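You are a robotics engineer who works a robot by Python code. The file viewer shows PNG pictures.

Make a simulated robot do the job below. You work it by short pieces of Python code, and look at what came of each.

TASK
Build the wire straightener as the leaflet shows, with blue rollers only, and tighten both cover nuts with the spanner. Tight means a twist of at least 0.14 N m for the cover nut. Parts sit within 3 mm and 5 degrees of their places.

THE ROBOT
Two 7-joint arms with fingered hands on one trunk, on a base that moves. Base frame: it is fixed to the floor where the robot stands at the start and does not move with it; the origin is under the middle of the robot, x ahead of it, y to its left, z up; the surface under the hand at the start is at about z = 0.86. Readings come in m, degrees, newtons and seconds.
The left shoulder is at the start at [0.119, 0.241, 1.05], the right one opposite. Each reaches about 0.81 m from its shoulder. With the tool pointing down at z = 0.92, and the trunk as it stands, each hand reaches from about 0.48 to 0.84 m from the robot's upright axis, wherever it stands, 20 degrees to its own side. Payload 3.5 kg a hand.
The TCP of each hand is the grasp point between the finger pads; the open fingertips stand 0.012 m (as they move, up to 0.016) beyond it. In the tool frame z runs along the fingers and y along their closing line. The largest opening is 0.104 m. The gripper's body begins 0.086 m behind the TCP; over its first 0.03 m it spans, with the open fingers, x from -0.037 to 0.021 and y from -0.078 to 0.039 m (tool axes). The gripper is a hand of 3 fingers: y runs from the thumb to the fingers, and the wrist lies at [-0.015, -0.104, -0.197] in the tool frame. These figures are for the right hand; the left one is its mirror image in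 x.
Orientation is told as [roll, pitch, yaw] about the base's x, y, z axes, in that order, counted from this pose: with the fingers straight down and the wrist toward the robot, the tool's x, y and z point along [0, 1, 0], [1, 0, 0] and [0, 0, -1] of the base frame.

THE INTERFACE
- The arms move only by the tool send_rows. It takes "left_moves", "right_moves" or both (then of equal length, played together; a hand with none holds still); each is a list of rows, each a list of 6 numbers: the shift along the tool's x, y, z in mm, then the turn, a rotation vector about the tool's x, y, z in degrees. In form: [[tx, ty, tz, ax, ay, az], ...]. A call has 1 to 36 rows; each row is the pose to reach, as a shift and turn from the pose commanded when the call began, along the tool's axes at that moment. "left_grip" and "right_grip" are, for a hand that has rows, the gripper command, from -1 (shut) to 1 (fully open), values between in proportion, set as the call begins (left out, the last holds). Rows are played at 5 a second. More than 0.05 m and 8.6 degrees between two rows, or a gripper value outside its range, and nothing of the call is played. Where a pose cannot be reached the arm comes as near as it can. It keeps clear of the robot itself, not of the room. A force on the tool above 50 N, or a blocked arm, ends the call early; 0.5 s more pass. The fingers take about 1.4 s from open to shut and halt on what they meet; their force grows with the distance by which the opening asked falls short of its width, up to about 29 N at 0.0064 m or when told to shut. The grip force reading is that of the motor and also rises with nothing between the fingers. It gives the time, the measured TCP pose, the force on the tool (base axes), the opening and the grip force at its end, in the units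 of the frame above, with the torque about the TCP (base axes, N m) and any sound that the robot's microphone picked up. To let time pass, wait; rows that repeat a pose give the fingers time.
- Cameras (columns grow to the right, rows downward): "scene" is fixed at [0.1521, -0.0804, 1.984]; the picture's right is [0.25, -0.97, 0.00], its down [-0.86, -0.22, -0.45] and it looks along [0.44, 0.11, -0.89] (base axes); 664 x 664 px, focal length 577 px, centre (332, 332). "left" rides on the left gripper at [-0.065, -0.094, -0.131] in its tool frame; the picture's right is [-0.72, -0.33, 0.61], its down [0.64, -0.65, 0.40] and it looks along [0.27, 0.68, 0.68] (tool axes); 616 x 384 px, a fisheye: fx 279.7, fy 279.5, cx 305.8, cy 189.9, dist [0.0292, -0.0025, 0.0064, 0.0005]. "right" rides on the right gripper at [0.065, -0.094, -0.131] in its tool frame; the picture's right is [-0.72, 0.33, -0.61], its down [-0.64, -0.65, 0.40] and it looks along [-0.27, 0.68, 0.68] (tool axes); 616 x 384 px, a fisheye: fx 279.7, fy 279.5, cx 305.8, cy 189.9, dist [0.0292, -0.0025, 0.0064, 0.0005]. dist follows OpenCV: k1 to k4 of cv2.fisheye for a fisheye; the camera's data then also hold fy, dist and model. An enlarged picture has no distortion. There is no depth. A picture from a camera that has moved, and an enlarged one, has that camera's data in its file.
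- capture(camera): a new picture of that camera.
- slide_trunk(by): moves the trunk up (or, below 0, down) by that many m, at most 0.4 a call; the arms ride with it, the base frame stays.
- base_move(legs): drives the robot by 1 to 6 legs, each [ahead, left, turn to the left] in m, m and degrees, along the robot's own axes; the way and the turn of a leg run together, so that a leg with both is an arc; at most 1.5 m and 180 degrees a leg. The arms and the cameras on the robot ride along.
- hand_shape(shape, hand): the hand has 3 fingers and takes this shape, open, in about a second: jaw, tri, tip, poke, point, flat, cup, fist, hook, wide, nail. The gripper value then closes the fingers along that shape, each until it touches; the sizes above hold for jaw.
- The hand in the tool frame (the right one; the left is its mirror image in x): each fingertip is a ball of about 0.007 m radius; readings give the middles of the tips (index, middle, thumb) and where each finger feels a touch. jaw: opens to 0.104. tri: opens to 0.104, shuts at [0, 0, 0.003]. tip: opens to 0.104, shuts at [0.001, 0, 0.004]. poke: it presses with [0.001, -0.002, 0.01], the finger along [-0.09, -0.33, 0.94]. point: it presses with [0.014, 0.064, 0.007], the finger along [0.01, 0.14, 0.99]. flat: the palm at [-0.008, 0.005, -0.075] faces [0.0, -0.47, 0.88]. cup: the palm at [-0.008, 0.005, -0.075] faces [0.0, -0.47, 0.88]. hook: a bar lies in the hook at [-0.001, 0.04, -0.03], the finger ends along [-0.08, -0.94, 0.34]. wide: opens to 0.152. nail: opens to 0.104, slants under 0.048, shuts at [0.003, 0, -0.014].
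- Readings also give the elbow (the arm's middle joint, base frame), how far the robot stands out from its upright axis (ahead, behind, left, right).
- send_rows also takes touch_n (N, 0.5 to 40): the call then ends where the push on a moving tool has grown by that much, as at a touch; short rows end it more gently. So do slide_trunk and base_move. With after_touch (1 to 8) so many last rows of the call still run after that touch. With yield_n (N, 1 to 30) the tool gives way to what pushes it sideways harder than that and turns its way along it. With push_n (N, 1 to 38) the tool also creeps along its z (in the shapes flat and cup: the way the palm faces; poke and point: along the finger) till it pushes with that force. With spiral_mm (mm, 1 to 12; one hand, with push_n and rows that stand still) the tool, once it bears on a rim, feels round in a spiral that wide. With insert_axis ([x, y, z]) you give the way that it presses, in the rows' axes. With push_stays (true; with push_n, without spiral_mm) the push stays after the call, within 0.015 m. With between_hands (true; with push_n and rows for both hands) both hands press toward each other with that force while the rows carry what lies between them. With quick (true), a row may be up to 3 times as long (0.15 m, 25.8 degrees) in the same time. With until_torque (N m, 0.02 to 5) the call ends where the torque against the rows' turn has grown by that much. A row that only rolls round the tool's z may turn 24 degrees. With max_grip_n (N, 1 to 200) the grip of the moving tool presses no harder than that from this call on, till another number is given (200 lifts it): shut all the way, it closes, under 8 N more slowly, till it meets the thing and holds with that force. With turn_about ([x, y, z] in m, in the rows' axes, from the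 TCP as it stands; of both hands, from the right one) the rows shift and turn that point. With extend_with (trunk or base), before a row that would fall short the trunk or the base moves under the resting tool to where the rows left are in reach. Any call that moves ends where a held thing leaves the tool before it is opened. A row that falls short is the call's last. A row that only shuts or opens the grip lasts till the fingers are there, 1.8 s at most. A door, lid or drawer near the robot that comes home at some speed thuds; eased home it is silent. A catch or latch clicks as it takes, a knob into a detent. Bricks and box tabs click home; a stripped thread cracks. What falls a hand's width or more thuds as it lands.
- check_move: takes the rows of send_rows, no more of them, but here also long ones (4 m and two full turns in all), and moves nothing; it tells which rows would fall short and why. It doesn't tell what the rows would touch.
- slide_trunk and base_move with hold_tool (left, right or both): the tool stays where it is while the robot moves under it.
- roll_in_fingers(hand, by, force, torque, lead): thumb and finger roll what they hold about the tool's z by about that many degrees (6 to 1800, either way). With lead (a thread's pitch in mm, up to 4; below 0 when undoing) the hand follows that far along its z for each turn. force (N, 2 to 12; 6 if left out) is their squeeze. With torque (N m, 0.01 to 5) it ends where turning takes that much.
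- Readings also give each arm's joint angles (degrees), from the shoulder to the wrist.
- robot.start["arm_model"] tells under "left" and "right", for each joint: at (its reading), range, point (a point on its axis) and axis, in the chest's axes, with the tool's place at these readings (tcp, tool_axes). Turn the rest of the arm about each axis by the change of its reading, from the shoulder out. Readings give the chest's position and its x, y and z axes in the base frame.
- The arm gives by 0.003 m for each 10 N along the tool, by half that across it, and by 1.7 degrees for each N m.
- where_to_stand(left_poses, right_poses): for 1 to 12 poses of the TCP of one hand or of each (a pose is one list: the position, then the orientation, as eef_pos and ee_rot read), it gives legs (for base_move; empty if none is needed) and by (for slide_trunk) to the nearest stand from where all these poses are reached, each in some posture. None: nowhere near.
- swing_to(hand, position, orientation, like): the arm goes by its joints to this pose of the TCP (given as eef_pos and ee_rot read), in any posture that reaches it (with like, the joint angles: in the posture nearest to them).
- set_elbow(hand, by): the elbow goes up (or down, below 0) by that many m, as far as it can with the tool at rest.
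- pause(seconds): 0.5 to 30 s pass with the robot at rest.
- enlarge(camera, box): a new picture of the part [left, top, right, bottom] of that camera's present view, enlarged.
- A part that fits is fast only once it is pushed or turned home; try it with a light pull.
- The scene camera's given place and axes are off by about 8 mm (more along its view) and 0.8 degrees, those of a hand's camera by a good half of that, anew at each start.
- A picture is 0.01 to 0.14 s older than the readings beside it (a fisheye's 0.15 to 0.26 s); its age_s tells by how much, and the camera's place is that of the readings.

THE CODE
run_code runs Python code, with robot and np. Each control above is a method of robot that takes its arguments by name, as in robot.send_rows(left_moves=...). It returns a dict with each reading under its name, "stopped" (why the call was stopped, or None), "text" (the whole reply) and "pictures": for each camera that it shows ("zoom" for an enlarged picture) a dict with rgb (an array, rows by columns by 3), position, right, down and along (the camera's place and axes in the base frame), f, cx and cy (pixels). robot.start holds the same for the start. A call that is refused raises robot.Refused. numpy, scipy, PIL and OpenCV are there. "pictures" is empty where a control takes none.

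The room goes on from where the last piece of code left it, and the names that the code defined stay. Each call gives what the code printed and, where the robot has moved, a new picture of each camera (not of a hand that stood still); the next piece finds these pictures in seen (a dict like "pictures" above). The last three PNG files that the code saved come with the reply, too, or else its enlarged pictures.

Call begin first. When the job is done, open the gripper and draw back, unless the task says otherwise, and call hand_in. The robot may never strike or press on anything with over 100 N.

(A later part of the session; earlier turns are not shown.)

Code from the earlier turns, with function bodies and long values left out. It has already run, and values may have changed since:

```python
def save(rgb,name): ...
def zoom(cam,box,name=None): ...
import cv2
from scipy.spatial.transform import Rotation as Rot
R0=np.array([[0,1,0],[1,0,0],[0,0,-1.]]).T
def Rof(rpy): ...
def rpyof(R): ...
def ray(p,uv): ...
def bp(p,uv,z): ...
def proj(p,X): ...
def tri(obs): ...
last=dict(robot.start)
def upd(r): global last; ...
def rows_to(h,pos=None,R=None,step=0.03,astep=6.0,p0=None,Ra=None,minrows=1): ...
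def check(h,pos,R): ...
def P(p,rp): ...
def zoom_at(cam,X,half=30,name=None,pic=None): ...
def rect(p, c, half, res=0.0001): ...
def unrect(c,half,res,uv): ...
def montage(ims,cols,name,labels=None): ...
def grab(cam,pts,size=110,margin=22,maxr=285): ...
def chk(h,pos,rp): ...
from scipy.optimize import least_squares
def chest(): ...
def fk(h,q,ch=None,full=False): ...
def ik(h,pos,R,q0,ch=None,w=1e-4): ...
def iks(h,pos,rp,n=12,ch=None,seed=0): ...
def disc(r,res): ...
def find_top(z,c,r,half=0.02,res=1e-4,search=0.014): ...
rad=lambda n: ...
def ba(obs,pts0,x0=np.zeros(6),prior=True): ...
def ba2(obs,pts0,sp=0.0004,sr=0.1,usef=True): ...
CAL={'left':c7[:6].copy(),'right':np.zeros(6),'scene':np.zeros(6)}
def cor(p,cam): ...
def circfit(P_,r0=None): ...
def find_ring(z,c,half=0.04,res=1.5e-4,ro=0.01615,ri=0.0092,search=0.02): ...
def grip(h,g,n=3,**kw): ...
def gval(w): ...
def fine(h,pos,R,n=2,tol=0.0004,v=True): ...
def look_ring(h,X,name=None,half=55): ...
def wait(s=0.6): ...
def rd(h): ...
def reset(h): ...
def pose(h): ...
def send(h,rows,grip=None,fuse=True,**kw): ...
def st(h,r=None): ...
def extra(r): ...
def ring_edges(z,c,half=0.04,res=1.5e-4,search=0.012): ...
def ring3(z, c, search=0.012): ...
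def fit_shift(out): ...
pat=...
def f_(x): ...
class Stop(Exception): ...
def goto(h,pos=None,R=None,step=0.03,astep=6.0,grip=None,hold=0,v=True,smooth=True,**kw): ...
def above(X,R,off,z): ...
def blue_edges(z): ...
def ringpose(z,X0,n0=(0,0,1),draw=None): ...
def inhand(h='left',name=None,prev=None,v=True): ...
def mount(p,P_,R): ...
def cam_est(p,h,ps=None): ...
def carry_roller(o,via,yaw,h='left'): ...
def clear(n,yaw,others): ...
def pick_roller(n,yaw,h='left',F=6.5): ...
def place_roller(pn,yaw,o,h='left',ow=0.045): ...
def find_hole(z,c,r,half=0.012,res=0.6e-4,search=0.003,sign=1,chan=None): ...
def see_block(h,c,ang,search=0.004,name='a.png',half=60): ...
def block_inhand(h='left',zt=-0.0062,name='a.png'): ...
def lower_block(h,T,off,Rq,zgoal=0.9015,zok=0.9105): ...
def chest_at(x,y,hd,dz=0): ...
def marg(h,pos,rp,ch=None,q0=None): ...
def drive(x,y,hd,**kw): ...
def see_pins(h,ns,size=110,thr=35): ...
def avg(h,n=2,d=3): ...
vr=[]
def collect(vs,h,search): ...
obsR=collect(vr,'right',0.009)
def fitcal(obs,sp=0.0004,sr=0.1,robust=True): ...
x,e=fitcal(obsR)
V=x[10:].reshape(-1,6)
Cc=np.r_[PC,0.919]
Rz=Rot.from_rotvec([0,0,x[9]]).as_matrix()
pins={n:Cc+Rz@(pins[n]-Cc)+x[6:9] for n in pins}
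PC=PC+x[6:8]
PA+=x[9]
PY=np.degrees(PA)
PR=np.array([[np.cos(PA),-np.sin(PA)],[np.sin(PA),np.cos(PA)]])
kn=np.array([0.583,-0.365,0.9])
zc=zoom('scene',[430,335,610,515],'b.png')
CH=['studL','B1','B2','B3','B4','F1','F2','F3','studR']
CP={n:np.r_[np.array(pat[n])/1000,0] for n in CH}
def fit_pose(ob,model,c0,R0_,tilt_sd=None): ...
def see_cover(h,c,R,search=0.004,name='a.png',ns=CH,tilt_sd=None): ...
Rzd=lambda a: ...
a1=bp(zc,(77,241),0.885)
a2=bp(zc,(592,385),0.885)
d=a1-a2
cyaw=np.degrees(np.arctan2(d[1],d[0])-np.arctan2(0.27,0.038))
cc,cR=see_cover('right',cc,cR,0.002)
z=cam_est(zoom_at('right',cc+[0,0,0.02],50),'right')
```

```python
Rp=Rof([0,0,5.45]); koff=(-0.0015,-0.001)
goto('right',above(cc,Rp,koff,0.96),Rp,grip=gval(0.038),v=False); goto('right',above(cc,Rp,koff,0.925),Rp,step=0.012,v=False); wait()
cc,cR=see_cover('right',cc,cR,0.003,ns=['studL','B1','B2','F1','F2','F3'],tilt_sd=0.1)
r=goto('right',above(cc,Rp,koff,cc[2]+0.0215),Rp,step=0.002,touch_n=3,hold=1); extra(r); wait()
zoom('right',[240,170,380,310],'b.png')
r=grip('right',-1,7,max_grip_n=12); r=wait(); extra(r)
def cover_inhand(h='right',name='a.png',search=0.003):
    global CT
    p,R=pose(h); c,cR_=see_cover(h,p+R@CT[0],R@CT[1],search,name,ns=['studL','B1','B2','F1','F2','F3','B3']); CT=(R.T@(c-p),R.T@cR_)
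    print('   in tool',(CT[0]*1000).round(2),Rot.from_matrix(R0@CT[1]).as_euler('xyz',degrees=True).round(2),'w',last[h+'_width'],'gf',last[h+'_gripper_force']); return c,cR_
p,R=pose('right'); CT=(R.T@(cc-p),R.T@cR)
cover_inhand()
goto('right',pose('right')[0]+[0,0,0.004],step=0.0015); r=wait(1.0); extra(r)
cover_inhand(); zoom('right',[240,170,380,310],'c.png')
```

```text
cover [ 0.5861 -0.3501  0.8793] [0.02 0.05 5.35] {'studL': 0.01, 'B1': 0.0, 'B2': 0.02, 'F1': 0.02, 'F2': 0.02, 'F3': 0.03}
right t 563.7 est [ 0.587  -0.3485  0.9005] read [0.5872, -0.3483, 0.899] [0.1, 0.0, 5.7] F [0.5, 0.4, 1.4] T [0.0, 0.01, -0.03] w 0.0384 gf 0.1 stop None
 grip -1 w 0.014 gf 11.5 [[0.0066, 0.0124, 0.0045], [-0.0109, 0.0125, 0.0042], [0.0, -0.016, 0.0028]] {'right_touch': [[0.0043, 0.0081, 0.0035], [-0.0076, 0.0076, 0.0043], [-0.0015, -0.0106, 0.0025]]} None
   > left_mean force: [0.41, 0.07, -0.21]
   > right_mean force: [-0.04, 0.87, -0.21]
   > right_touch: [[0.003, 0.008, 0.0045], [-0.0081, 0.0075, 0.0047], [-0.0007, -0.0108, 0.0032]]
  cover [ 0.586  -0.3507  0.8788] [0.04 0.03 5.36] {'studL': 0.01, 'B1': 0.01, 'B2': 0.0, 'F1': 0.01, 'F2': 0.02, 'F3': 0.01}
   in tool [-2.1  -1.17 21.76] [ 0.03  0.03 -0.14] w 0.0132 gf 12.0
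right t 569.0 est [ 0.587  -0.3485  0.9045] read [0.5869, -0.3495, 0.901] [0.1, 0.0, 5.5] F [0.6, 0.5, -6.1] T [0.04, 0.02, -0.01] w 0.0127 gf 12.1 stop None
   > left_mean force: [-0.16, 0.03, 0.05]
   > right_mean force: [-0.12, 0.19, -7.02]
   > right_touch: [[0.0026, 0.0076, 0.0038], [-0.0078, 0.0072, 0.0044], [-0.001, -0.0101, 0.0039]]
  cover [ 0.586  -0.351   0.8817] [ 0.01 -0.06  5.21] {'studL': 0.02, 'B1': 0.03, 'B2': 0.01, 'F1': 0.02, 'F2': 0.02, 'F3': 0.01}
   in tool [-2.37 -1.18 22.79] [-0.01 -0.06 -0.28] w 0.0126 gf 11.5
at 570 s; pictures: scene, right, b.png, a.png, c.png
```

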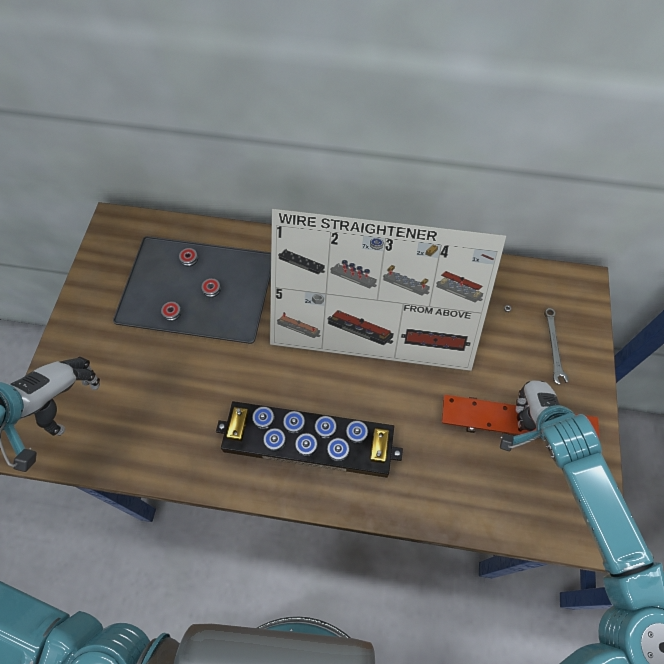

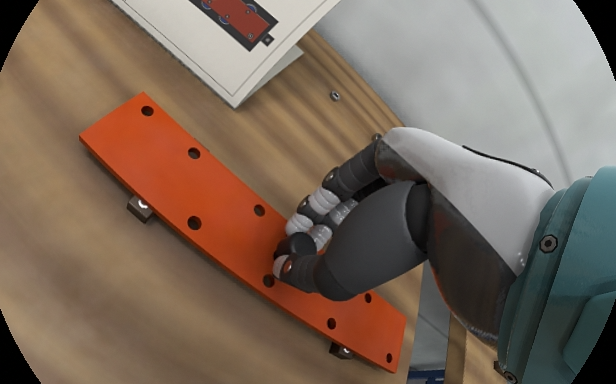

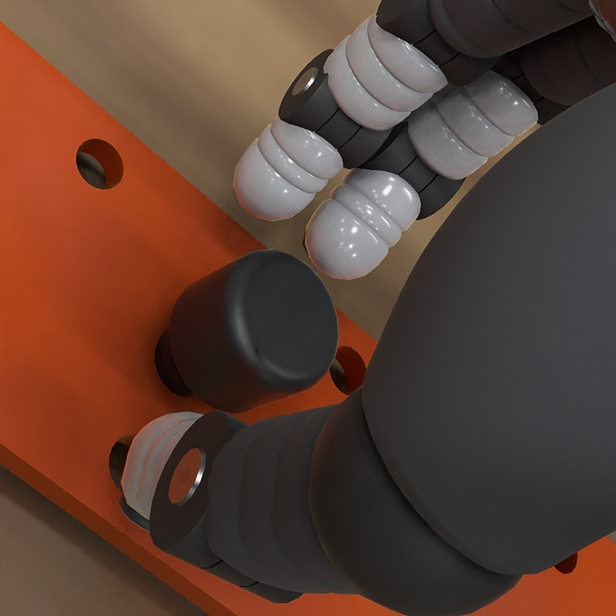

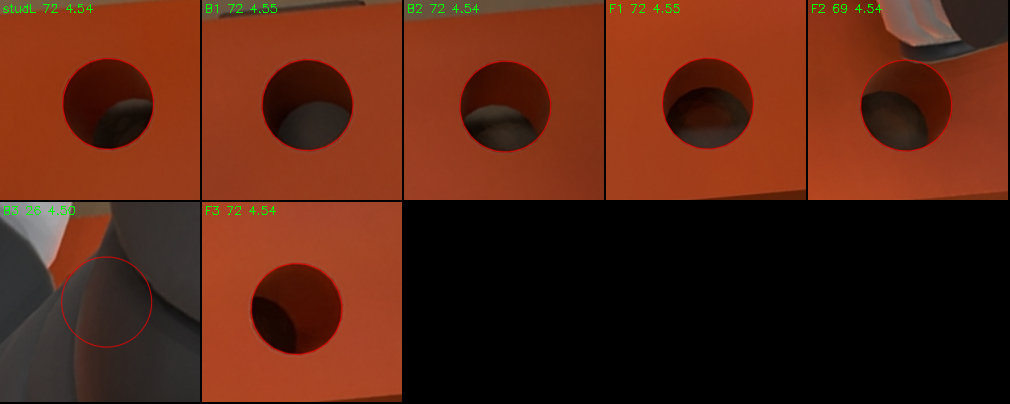

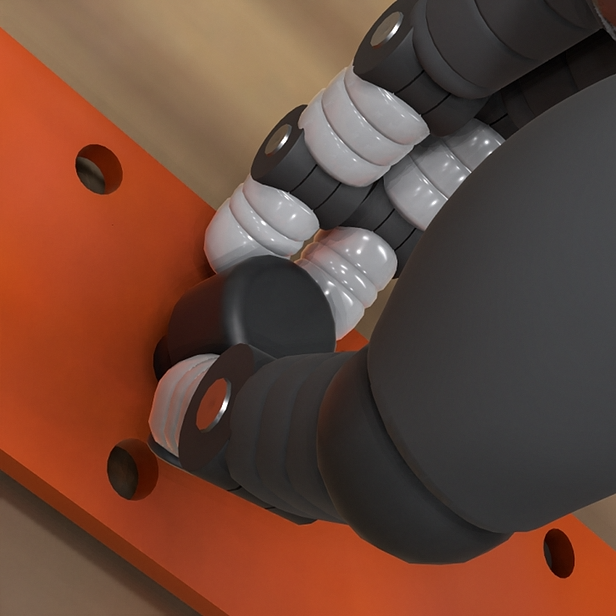

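```python
grip('right',-1,4,max_grip_n=17)
goto('right',pose('right')[0]+[0,0,0.004],step=0.0015); wait(2.0); cover_inhand()
goto('right',pose('right')[0]+[-0.012,0.03,0],step=0.008); wait(1.0); cover_inhand()
goto('right',pose('right')[0]+[0.012,-0.03,0],step=0.008); r=wait(3.0); cover_inhand(); extra(r)
```

```text
grip -1 w 0.0102 gf 16.8 [[0.0046, 0.0116, 0.0054], [-0.0107, 0.0123, 0.0039], [0.0001, -0.0163, 0.0034]] {'right_touch': [[0.0026, 0.0076, 0.0045], [-0.009, 0.0077, 0.0045], [-0.0006, -0.0107, 0.0037]]} None
right t 572.6 est [ 0.587  -0.3485  0.9085] read [0.5876, -0.3479, 0.907] [0.2, 0.0, 5.7] F [-0.5, -0.2, -8.0] T [0.02, 0.01, -0.01] w 0.0101 gf 17.1 stop None
  cover [ 0.5856 -0.3513  0.8852] [0.1  1.55 5.7 ] {'studL': 0.01, 'B1': 0.01, 'B2': 0.01, 'F1': 0.01, 'F2': 0.02, 'F3': 0.01}
   in tool [-2.7  -1.64 23.34] [0.08 1.55 0.21] w 0.0104 gf 17.2
right t 577.1 est [ 0.575  -0.3185  0.9085] read [0.5752, -0.3183, 0.9084] [0.1, 0.1, 5.7] F [-0.3, 0.3, -7.9] T [0.02, 0.01, 0.0] w 0.0105 gf 16.7 stop None
  cover [ 0.5727 -0.3206  0.8879] [-6.96 -2.08  1.98] {'B2': 0.0, 'F1': 0.0, 'F2': 0.0}
   in tool [-1.93 -2.45 20.67] [-6.98 -2.08 -3.51] w 0.0105 gf 17.5
right t 580.0 est [ 0.587  -0.3485  0.9085] read [0.5874, -0.3485, 0.908] [0.2, 0.1, 5.7] F [-0.3, 0.0, -8.3] T [0.04, 0.01, -0.02] w 0.0115 gf 17.3 stop None
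  cover [ 0.5849 -0.3511  0.8849] [1.09 2.48 3.32] {'B1': 0.01, 'B2': 0.02, 'F1': 0.01, 'F2': 0.02}
   in tool [-2.39 -2.31 23.58] [ 1.08  2.48 -2.17] w 0.0109 gf 17.2
   > left_mean force: [0.02, 0.18, -0.08]
   > right_mean force: [-0.01, -0.11, -7.96]
   > right_touch: [[0.0043, 0.0073, 0.0044], [-0.0089, 0.0074, 0.004], [-0.0009, -0.0108, 0.0022]]
at 583 s; pictures: scene, right, a.png
```

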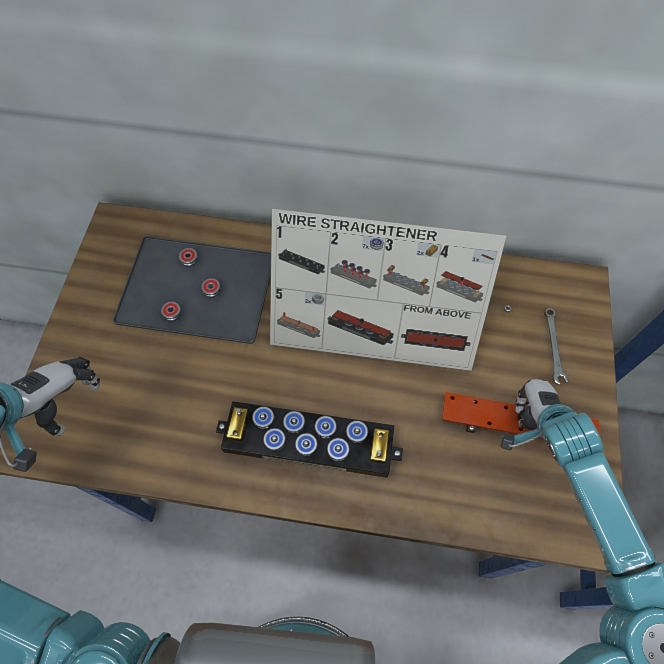

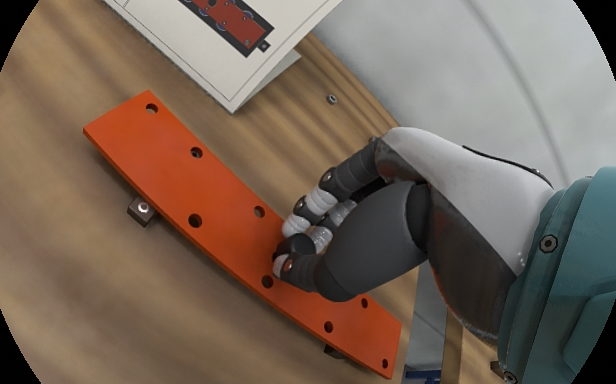

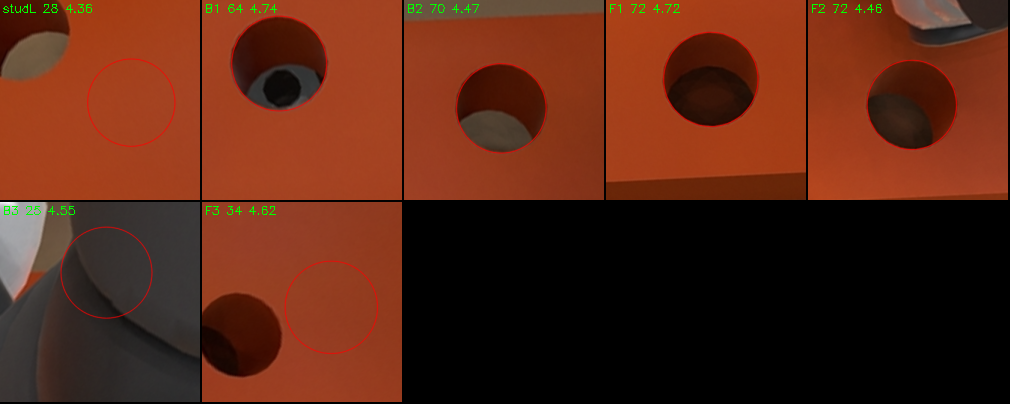

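```python
def coarse_cover(h,c,R,ns):
    p=cam_est(robot.capture(camera=h)['pictures'][h],h); f=p['rgb'].astype(np.float32)
    org=((f[...,0]>1.9*f[...,1])&(f[...,0]>95)).astype(np.uint8)
    cs,hier=cv2.findContours(org,cv2.RETR_CCOMP,cv2.CHAIN_APPROX_NONE); B=[]
    for k,cn in enumerate(cs):
        if hier[0][k][3]>=0 and 20<cv2.contourArea(cn)<330:
            m=cv2.moments(cn); B.append((m['m10']/m['m00']+.5,m['m01']/m['m00']+.5))
    B=np.array(B); ob={}
    for n in ns:
        d=np.linalg.norm(B-proj(p,c+R@CP[n]),axis=1)
        if d.min()<17: ob[n]=(p['position']+ray(p,B[d.argmin()]),p['position'])
    if len(ob)>=4: c,R,e=fit_pose(ob,CP,c,R,5)
    return c,R
VIS=['studL','B1','B2','F1','F2','F3','studR']
def cover_inhand(h='right',name='a.png',search=0.003):
    global CT
    p,R=pose(h); c,cR_=coarse_cover(h,p+R@CT[0],R@CT[1],VIS)
    c,cR_=see_cover(h,c,cR_,search,name,ns=VIS); CT=(R.T@(c-p),R.T@cR_)
    print('   t',last['time'],'in tool',(CT[0]*1000).round(2),Rot.from_matrix(R0@CT[1]).as_euler('xyz',degrees=True).round(2),'w',last[h+'_width'],'gf',last[h+'_gripper_force']); return c,cR_
cover_inhand(); wait(0.7); cover_inhand()
goto('right',pose('right')[0]+[0,0,0.008],step=0.002); wait(1.5); cover_inhand()
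```

```text
cover [ 0.585  -0.3511  0.8848] [1.13 2.44 3.35] {'studL': 0.0, 'B1': 0.01, 'B2': 0.01, 'F1': 0.01, 'F2': 0.02, 'F3': 0.01, 'studR': 0.0}
   t 583.0 in tool [-2.42 -2.24 23.69] [ 1.12  2.44 -2.14] w 0.0109 gf 17.2
  cover [ 0.585  -0.3513  0.8848] [0.66 2.44 3.32] {'studL': 0.01, 'B1': 0.03, 'B2': 0.01, 'F1': 0.03, 'F2': 0.02, 'F3': 0.01, 'studR': 0.01}
   t 583.7 in tool [-2.58 -2.22 23.73] [ 0.64  2.44 -2.18] w 0.0109 gf 17.2
right t 585.8 est [ 0.587  -0.3485  0.9165] read [0.5873, -0.3486, 0.9173] [0.1, 0.0, 5.8] F [1.0, -0.7, -8.0] T [0.0, 0.03, -0.02] w 0.0108 gf 17.1 stop None
  cover [ 0.585  -0.3511  0.8928] [0.95 2.32 3.44] {'studL': 0.03, 'B1': 0.02, 'B2': 0.02, 'F1': 0.02, 'F2': 0.02, 'F3': 0.02, 'studR': 0.02}
   t 587.3 in tool [-2.42 -2.23 23.77] [ 0.94  2.32 -2.06] w 0.0108 gf 17.1
at 587 s; pictures: scene, right, a.png
```

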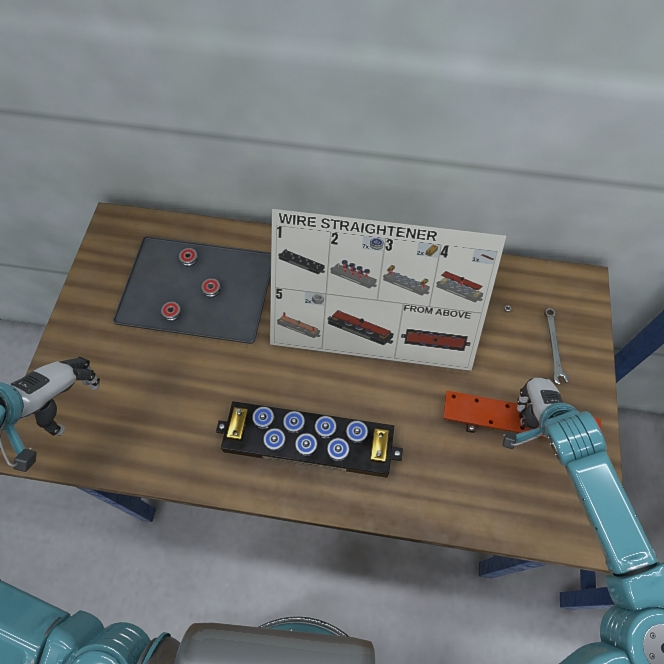

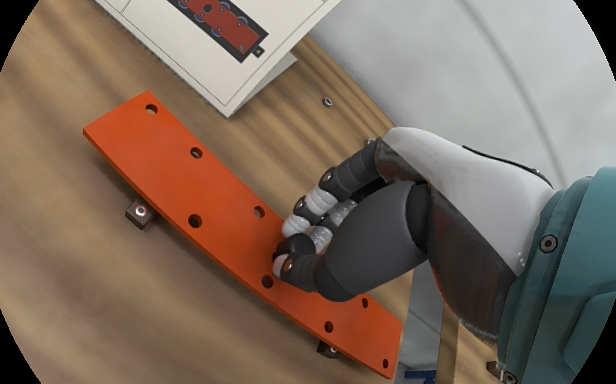

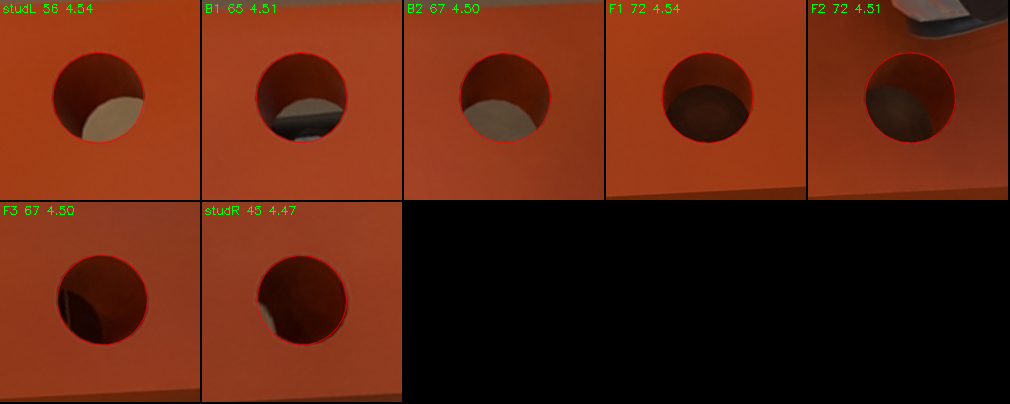

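```python
def glide(h,pos=None,R=None,n=30,v=False,**kw):
    p,Rc=pose(h); pos=p if pos is None else np.array(pos,float); R=Rc if R is None else R
    d=Rc.T@(pos-p); rv=Rot.from_matrix(Rc.T@R).as_rotvec(degrees=True); t=np.arange(1,n+1)/n; s=t**3*(10-15*t+6*t*t)
    r=send(h,[np.r_[d*1000*k,rv*k] for k in s],**kw)
    if v: st(h)
    if r['stopped']: raise Stop(r['stopped'])
    return r
def plate(w,u,z): return np.r_[PC+PR@np.array([w,u]),z]
glide('right',plate(0.103,-0.2,0.922),n=32); wait(1.0); cover_inhand()
assert CT[0][2]<0.026
glide('right',plate(0.103,0.0,0.922),n=32); wait(1.0); cover_inhand()
assert CT[0][2]<0.026
glide('right',plate(0.103,0.0,0.985),n=16); wait(1.0); cover_inhand()
```

```text
cover [ 0.5684 -0.1533  0.8982] [0.82 2.13 3.44] {'studL': 0.02, 'B1': 0.02, 'B2': 0.01, 'F1': 0.02, 'F2': 0.02, 'F3': 0.01, 'studR': 0.01}
   t 594.7 in tool [-2.37 -2.2  23.83] [ 0.81  2.13 -2.05] w 0.0105 gf 16.8
  cover [0.549  0.0455 0.8975] [ 2.67  1.94 -3.74] {'studL': 0.02, 'B1': 0.05, 'B2': 0.02, 'F1': 0.02, 'F2': 0.01, 'F3': 0.0}
   t 602.2 in tool [-2.7  -2.61 24.54] [ 2.65  1.94 -9.23] w 0.0107 gf 16.9
  cover [0.5494 0.0448 0.9602] [2.76 2.51 0.82] {'studL': 0.04, 'B1': 0.1, 'B2': 0.08, 'F1': 0.01, 'F2': 0.04}
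   t 606.8 in tool [-3.44 -2.3  24.76] [ 2.75  2.5  -4.67] w 0.0107 gf 17.2
at 607 s; pictures: scene, right, a.png
```

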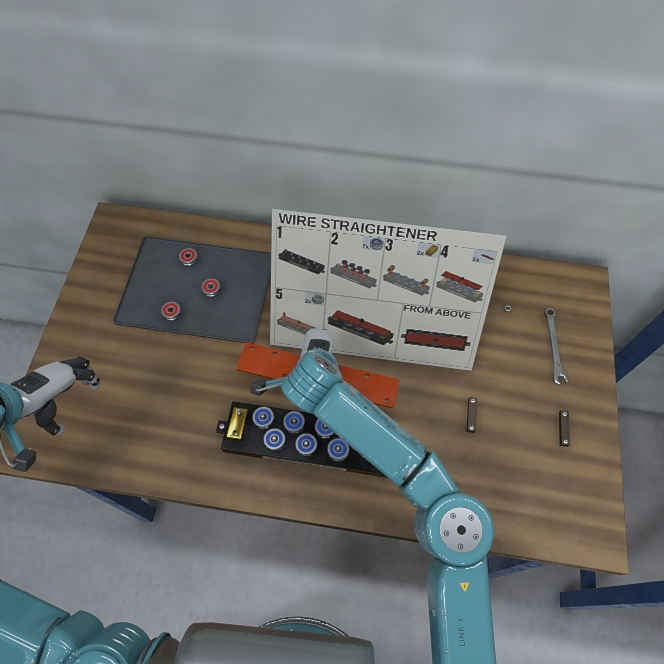

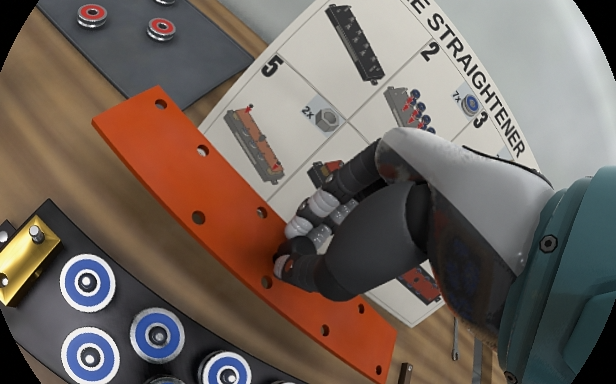

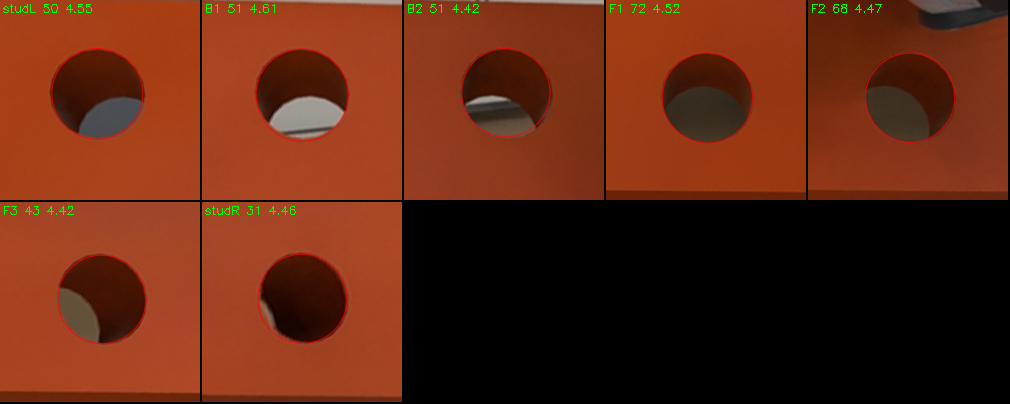

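```python
def quick_cover(h='right',v=True):
    global CT
    pe,Re=pose(h); r=robot.capture(camera=h); p=cam_est(r['pictures'][h],h); c,R=pe+Re@CT[0],Re@CT[1]
    f=p['rgb'].astype(np.float32); org=((f[...,0]>1.9*f[...,1])&(f[...,0]>95)).astype(np.uint8)
    cs,hier=cv2.findContours(org,cv2.RETR_CCOMP,cv2.CHAIN_APPROX_NONE); B=[]
    for k,cn in enumerate(cs):
        if hier[0][k][3]>=0 and 20<cv2.contourArea(cn)<330:
            m=cv2.moments(cn); B.append((m['m10']/m['m00']+.5,m['m01']/m['m00']+.5))
    B=np.array(B); ob={}
    for n in VIS:
        d=np.linalg.norm(B-proj(p,c+R@CP[n]),axis=1)
        if d.min()<18: ob[n]=(p['position']+ray(p,B[d.argmin()]),p['position'])
    if len(ob)>=4: c,R,e=fit_pose(ob,CP,c,R,5)
    ob={}
    for n in VIS:
        X,r_,k,im=find_hole(p,c+R@CP[n],0.0045,half=0.009,res=1.2e-4,search=0.002,chan=lambda f:f[...,0])
        if X is not None and k>=36 and abs(r_-0.0045)<0.0006: ob[n]=(X,p['position'])
    e={}
    if len(ob)>=4: c,R,e=fit_pose(ob,CP,c,R,5)
    CT=(Re.T@(c-pe),Re.T@R)
    if v: print('   t',r.get('taken'),'cover',c,Rot.from_matrix(R).as_euler('xyz',degrees=True).round(2),'in tool',(CT[0]*1000).round(1),len(e),max(e.values()) if e else None)
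    return c,R,p
glide('right',plate(0.002,0.002,0.975),Rof([0,0,9]),n=24)
for i in range(6):
    wait(0.5); quick_cover()
st('right')
```

```text
t  cover [0.449  0.0378 0.9498] [3.33 2.4  1.51] in tool [-2.7 -2.  25.2] 7 0.09
   t  cover [0.4489 0.0378 0.95  ] [3.31 2.48 1.59] in tool [-2.7 -2.1 25. ] 7 0.1
   t  cover [0.449  0.0377 0.9498] [3.12 2.47 1.52] in tool [-2.8 -2.  25.2] 7 0.11
   t  cover [0.4491 0.0378 0.9498] [3.2  2.72 2.34] in tool [-2.7 -2.  25.2] 7 0.09
   t  cover [0.4489 0.0373 0.9496] [3.04 3.84 3.01] in tool [-3.1 -2.2 25.4] 7 0.15
   t  cover [0.449  0.0373 0.9496] [2.98 3.54 3.02] in tool [-3.2 -2.1 25.4] 7 0.11
right t 615.0 est [0.4506 0.0408 0.975 ] read [0.4509, 0.0411, 0.9764] [-0.1, 0.1, 8.8] F [0.3, -0.6, -6.8] T [0.03, 0.0, 0.03] w 0.0104 gf 17.0 stop None
at 615 s; pictures: scene, right
```

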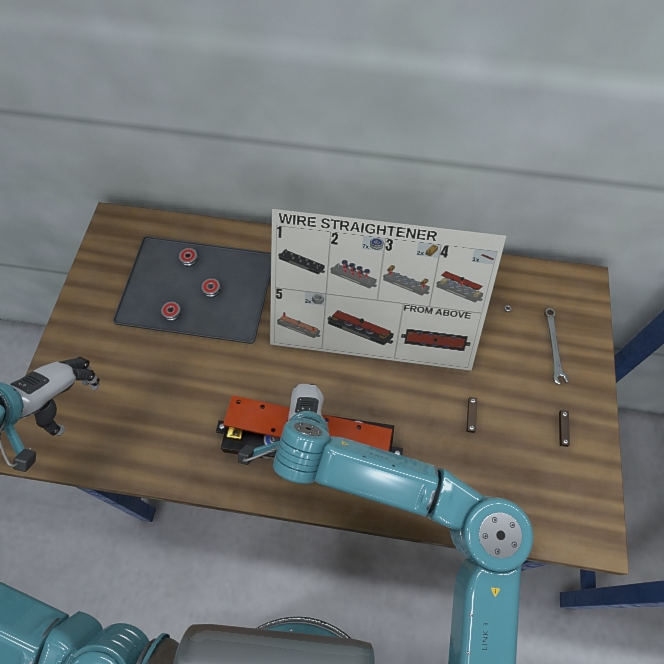

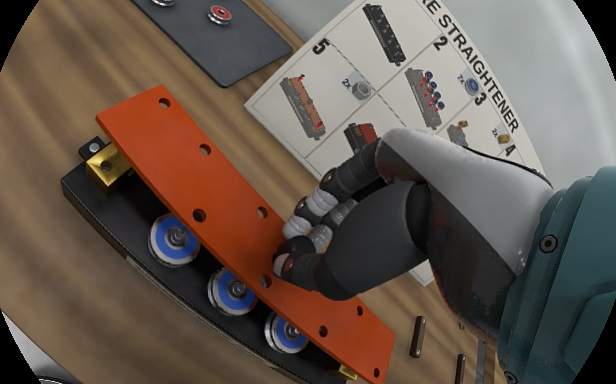

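```python
out,ims,lab=see_pins('right',['F1','F2','F3'],thr=0); montage(ims,6,'b.png',lab); shc,e=fit_shift(out); print(shc,e)
Rpl=Rzd(PY)
def align_cover(ztop,n=8,roll=0):
    c,R,_=quick_cover()
    Rt=Rpl@Rot.from_euler('x',roll,degrees=True).as_matrix(); ct=np.r_[PC,ztop]+shc
    Rh=Rt@CT[1].T; ph=ct-Rh@CT[0]
    glide('right',ph,Rh,n=n); wait(0.5); return quick_cover()
assert max(e.values())<0.5 and np.abs(shc).max()<0.005
align_cover(0.944,10); align_cover(0.939,8); st('right')
```

```text
[0.     0.0004 0.0008] {'F1': 2.07, 'F2': 1.61, 'F3': 3.35}
Traceback (most recent call last):
  File "code74", line 9, in <module>
    assert max(e.values())<0.5 and np.abs(shc).max()<0.005
           ^^^^^^^^^^^^^^^^^^^^^^^^^^^^^^^^^^^^^^^^^^^^^^^
AssertionError
at 615 s; pictures: b.png
```

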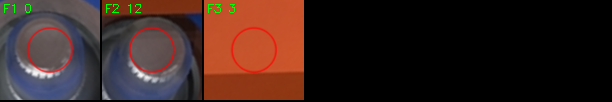

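```python
RC={}
for n in('F1','F2','F3'):
    L=[]
    for i,v in enumerate(vr):
        if n in v['z']:
            z=cam_est(v['z'][n],'right',v['pose']); X,nn,k=ringpose(z,pins[n]-[0,0,0.009])
            Y,sc,_=find_top(z,pins[n],0.0022,half=0.012,search=0.003)
            if k>170: L.append(np.r_[X-Y,X[2]])
    L=np.array(L); RC[n]=np.r_[pins[n][:2]+np.median(L[:,:2],0),np.median(L[:,3])]; print(n,(L*1000).round(2).tolist(),RC[n])
def base_shift(ns=('F1','F2'),h='right'):
    S_=[]
    for n in ns:
        z=cam_est(zoom_at(h,RC[n],50),h); X,nn,k=ringpose(z,RC[n],draw='b.png' if n=='F1' else 'c.png'); print('  ',n,((X-RC[n])*1000).round(2),np.degrees(nn[:2]).round(2),k); S_.append(X-RC[n])
    return np.mean(S_,0)
shc=base_shift(); print({n:((X-pins[n])*1000).round(2) for n,(X,_) in out.items()})
```

```text
F1 [[-0.06, -0.0, -7.87, 910.22], [0.2, 0.24, -8.41, 909.68], [-0.05, -0.15, -7.98, 910.11], [0.09, 0.35, -8.64, 909.45], [-0.11, -0.03, -7.85, 910.24], [-0.03, -0.32, -7.9, 910.19]] [0.4236 0.0965 0.9101]
F2 [[-0.01, -0.13, -8.26, 909.83], [-0.09, 0.31, -8.37, 909.72], [-0.12, -0.26, -8.23, 909.86], [0.07, -0.09, -8.56, 909.53], [-0.19, -0.25, -8.1, 909.99], [-0.06, -0.43, -8.06, 910.03]] [0.4293 0.0366 0.9098]
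F3 [[0.21, -0.01, -8.27, 909.82], [-0.1, -0.32, -8.16, 909.93], [0.15, -0.22, -8.79, 909.3], [-0.0, -0.09, -8.15, 909.94], [0.08, -0.39, -8.16, 909.93]] [ 0.4352 -0.0232  0.9099]
   F1 [-1.02  0.59 -0.73] [ 0.95 -0.4 ] 213
   F2 [-0.92  0.65 -0.17] [-0.51 -0.79] 149
{'F1': array([-1.73, -0.35,  0.  ]), 'F2': array([-1.14,  1.11,  0.  ]), 'F3': array([ 4.17, -1.03,  0.  ])}
at 615 s; pictures: b.png, c.png
```

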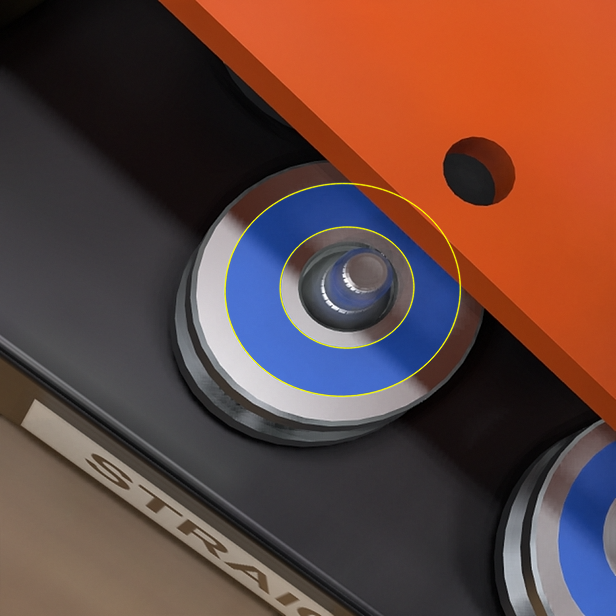

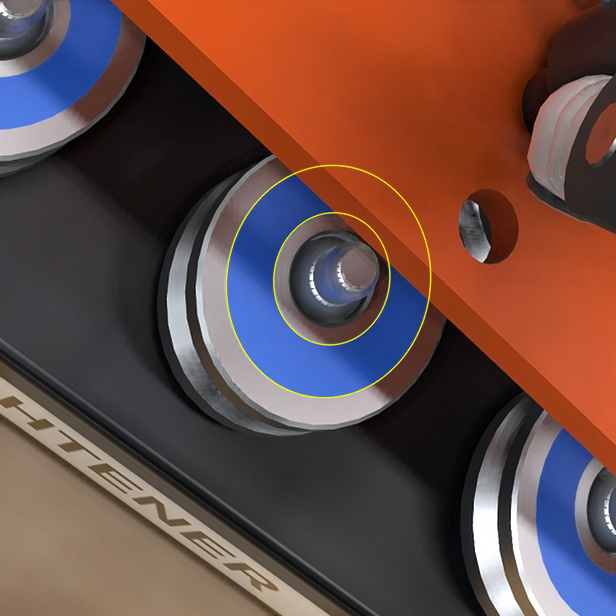

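```python
shc=np.array([-0.001,0.0006,-0.0005])
align_cover(0.945,10); align_cover(0.939,8); st('right'); s2=base_shift(('F1',))
```

```text
t  cover [0.449  0.0373 0.9496] [3.08 3.83 3.04] in tool [-3.2 -2.1 25.4] 7 0.11
   t  cover [0.4476 0.0403 0.9444] [ 2.04 -0.36  4.28] in tool [-2.1 -2.1 25.5] 7 0.13
   t  cover [0.4476 0.0403 0.9444] [ 2.03 -0.26  4.28] in tool [-2.  -2.1 25.4] 7 0.1
   t  cover [0.4478 0.0391 0.9385] [-0.23 -0.32  4.52] in tool [-2.1 -2.1 25.5] 7 0.06
right t 620.1 est [0.4476 0.0437 0.9637] read [0.4465, 0.044, 0.9634] [-5.3, -2.9, 12.9] F [0.7, 0.3, -7.4] T [0.01, -0.02, 0.02] w 0.0113 gf 17.1 stop None
   F1 [0.05 0.01 0.4 ] [ 0.07 -0.04] 141
at 620 s; pictures: scene, right, b.png
```

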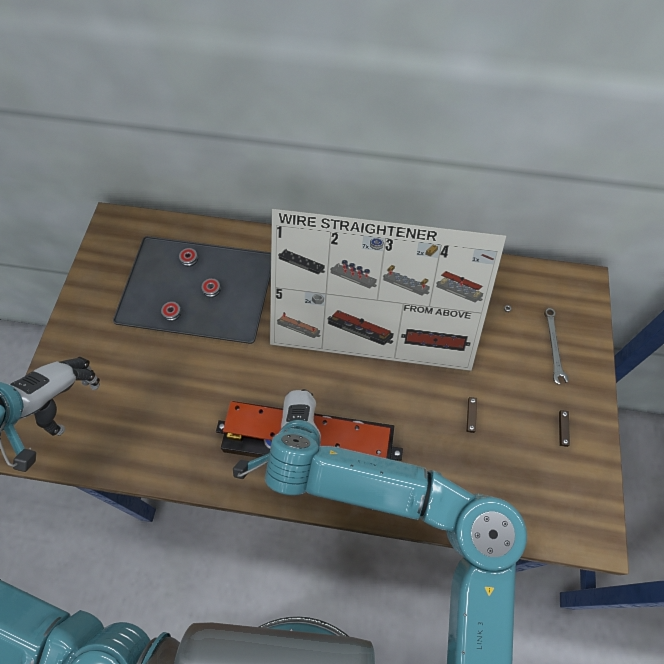

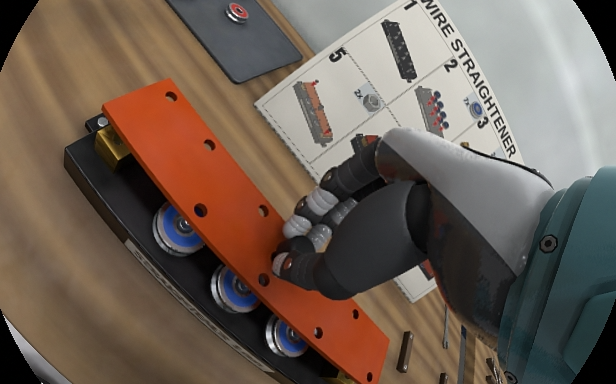

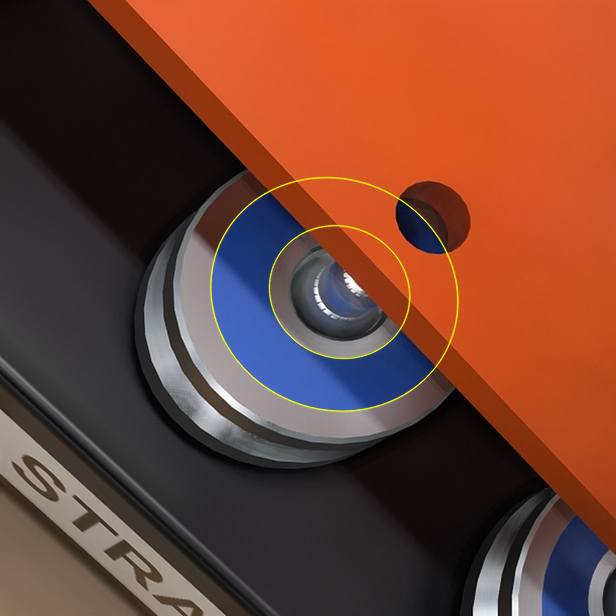

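```python
shc=np.array([-0.0001,0.0001,0.0004])
def stud_err(c,R): return {n:((c+R@CP[n]-pins[n]-shc)*1000).round(2) for n in('studL','studR')}
ok=False
for it in range(4):
    c,R,_=align_cover(0.9355,5); e=stud_err(c,R); print(e)
    if max(np.linalg.norm(v[:2]) for v in e.values())<0.7: ok=True; break
if ok:
    r=goto('right',pose('right')[0]-[0,0,0.009],step=0.0015,touch_n=3); r=wait(0.5); extra(r); c,R,_=quick_cover(); print(stud_err(c,R))
```

```text
t  cover [0.4479 0.0391 0.9385] [-0.24 -0.5   4.53] in tool [-2.1 -2.1 25.5] 7 0.07
   t  cover [0.4489 0.0385 0.9359] [-0.74 -0.41  1.02] in tool [-2.4 -2.  25.5] 6 0.03
{'studL': array([10.7 , -1.13,  5.85]), 'studR': array([-10.37,   0.65,   9.04])}
   t  cover [0.4488 0.0385 0.936 ] [-0.8  -0.44  0.99] in tool [-2.4 -2.  25.4] 6 0.03
   t  cover [0.4487 0.0379 0.9361] [-0.66  1.59  6.94] in tool [-3.1 -2.2 25.3] 6 0.12
{'studL': array([-3.6 , -0.66,  5.5 ]), 'studR': array([ 3.57, -0.85,  9.65])}
   t  cover [0.4487 0.0379 0.9361] [-0.66  1.56  6.97] in tool [-3.1 -2.2 25.3] 6 0.1
   t  cover [0.449  0.0386 0.9356] [ 0.24 -1.33  6.07] in tool [-3.3 -2.  25.6] 5 0.18
{'studL': array([-1.17, -0.01,  8.11]), 'studR': array([ 1.79, -0.12,  6.08])}
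   t  cover [0.4489 0.0386 0.9359] [ 0.07 -1.22  6.03] in tool [-3.2 -2.1 25.3] 6 0.23
   t  cover [0.4489 0.0387 0.9354] [ 0.45 -0.09  5.62] in tool [-3.3 -1.9 25.8] 6 0.08
{'studL': array([-0.18,  0.  ,  8.02]), 'studR': array([ 0.6 , -0.02,  5.84])}
right t 628.6 est [0.4482 0.0436 0.952 ] read [0.4484, 0.0438, 0.9519] [-4.0, -2.6, 16.0] F [-0.1, 0.8, -8.7] T [0.02, 0.03, 0.0] w 0.0119 gf 16.9 stop None
   > left_mean force: [0.22, 0.13, -0.12]
   > right_mean force: [-0.28, 0.17, -7.9]
   > right_touch: [[0.0026, 0.0069, 0.0042], [-0.0097, 0.0095, 0.0035], [-0.0009, -0.0097, 0.0031]]
   t  cover [0.4486 0.0384 0.9271] [0.48 1.33 5.97] in tool [-3.5 -2.2 25.1] 6 0.49
{'studL': array([-1.25, -0.24, -0.73]), 'studR': array([ 1.13, -0.33, -2.09])}
at 629 s; pictures: scene, right
```

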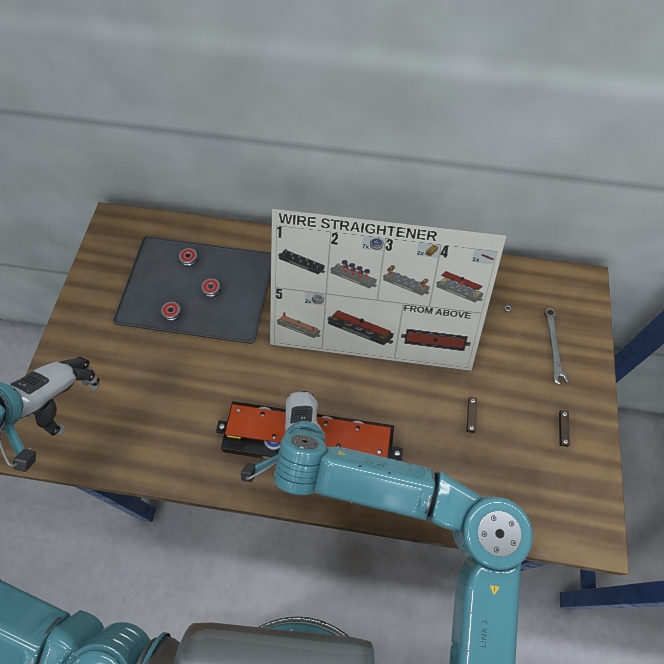

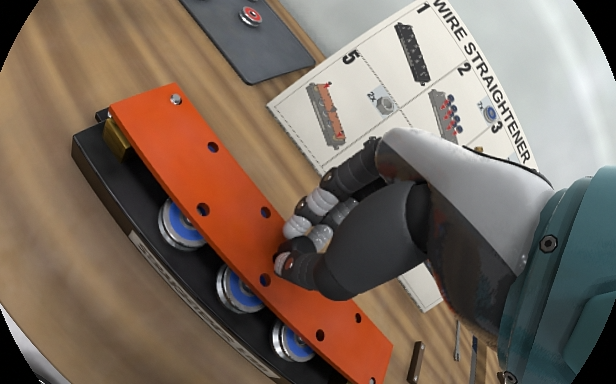

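```python
for it in range(3):
    r=goto('right',pose('right')[0]*[1,1,0]+[0,0,0.936],step=0.0015,touch_n=6.5); r=wait(0.6); print(r['right_mean force']); c,R,_=quick_cover()
    if r['right_mean force'][2]>-2: break
zoom('right',[90,60,240,210],'a.png'); zoom('scene',[210,390,410,490],'b.png')
```

```text
right t 631.6 est [0.4482 0.0436 0.9434] read [0.4484, 0.0433, 0.9434] [-4.1, -2.6, 16.0] F [-0.7, 1.1, -4.1] T [0.01, 0.01, -0.02] w 0.012 gf 17.1 stop stopped in row 10 (right hand): the force on the tool changed by as much as was asked; the commanded pose now lies on the row's line, as far along as the tool got
[-1.01, 0.04, -4.44]
   t  cover [0.449  0.0386 0.9181] [0.21 0.27 5.65] in tool [-3.5 -1.8 25.5] 5 0.1
right t 633.6 est [0.4482 0.0436 0.9434] read [0.4484, 0.0435, 0.9434] [-4.1, -2.6, 16.0] F [-0.2, 0.4, -5.3] T [0.06, -0.01, -0.04] w 0.0118 gf 17.3 stop stopped in row 4 (right hand): the force on the tool changed by as much as was asked; the commanded pose now lies on the row's line, as far along as the tool got
[-0.3, 0.29, -5.0]
   t  cover [0.4489 0.0385 0.9183] [0.4  0.14 5.8 ] in tool [-3.5 -1.9 25.4] 5 0.09
right t 635.6 est [0.4482 0.0436 0.9434] read [0.4485, 0.0435, 0.9434] [-4.1, -2.6, 15.9] F [-1.4, 0.0, -3.6] T [0.01, 0.0, 0.0] w 0.0118 gf 16.6 stop stopped in row 5 (right hand): the force on the tool changed by as much as was asked; the commanded pose now lies on the row's line, as far along as the tool got
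[0.54, 0.97, -4.52]
   t  cover [0.449  0.0385 0.9182] [ 0.19 -0.05  5.81] in tool [-3.5 -1.8 25.4] 6 0.52
at 636 s; pictures: scene, right, a.png, b.png
```

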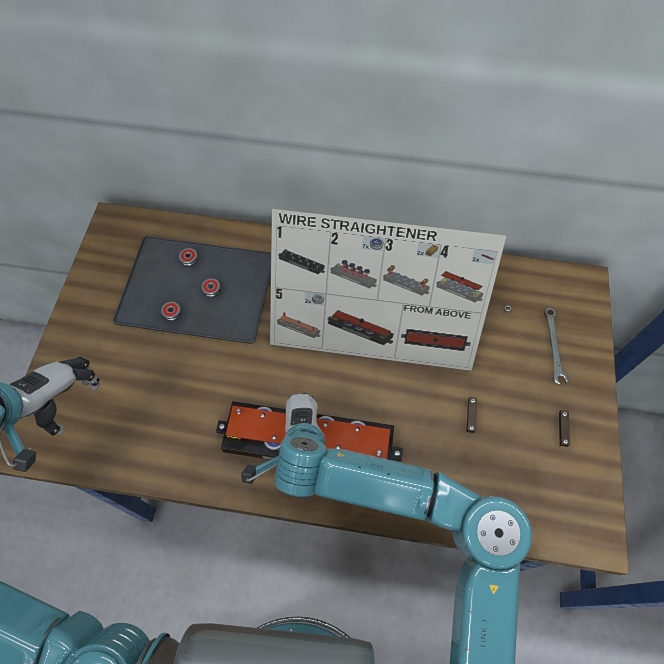

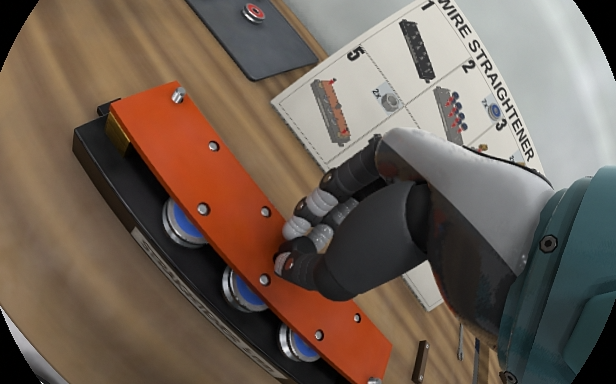

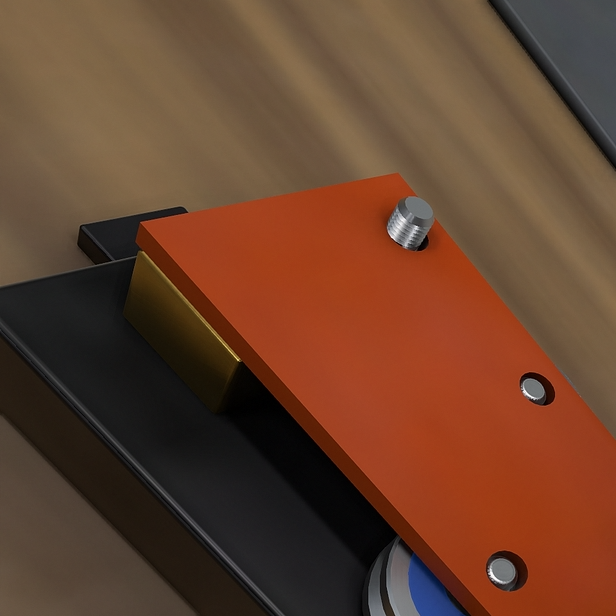

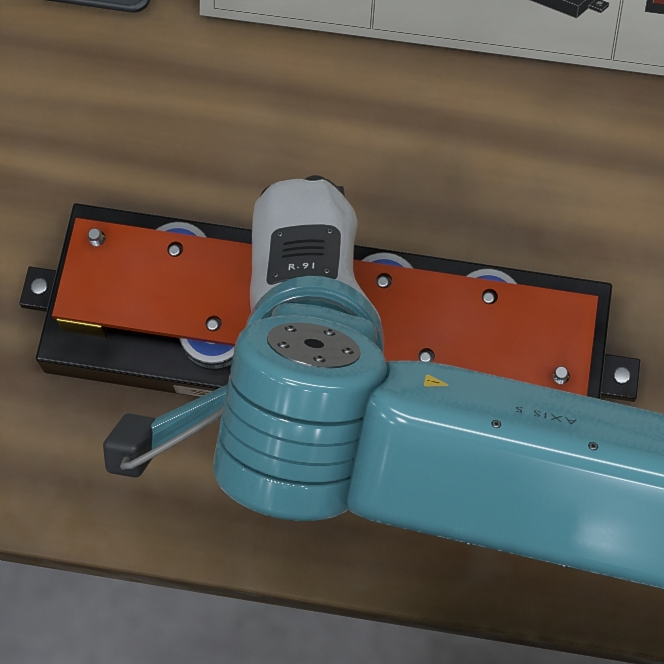

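```python
goto('right',pose('right')[0]-[0,0,0.0015],step=0.001,hold=1); print(wait()['right_mean force'])
grip('right',gval(0.04),6); goto('right',pose('right')[0]+[0,0,0.04],step=0.008,v=False)
goto('right',[0.47,0.02,0.99],Rof([0,0,5]),v=False); avg('right',1)
c,R=see_cover('right',np.r_[PC,0.918],Rpl,0.002,ns=['B1','B2','B3','B4','F1','F2','F3']); CTOP=c[2]
zoom('right',[30,100,330,384],'b.png')
```

```text
right t 636.8 est [0.4482 0.0436 0.9419] read [0.4482, 0.0435, 0.9433] [-4.1, -2.7, 15.9] F [1.1, 0.6, -0.2] T [-0.01, 0.03, 0.01] w 0.0116 gf 16.9 stop None
[2.38, 0.99, -1.16]
 grip -0.231 w 0.0396 gf 0.0 [[0.006, 0.0282, 0.0043], [-0.0106, 0.0271, 0.0038], [-0.0002, -0.0285, 0.0032]] {} None
  cover [0.4493 0.0385 0.9191] [0.05 0.04 5.55] {'B1': 0.01, 'B2': 0.06, 'B3': 0.01, 'F2': 0.01, 'F3': 0.01, 'F1': 0.03}
at 646 s; pictures: scene, right, a.png, b.png
```

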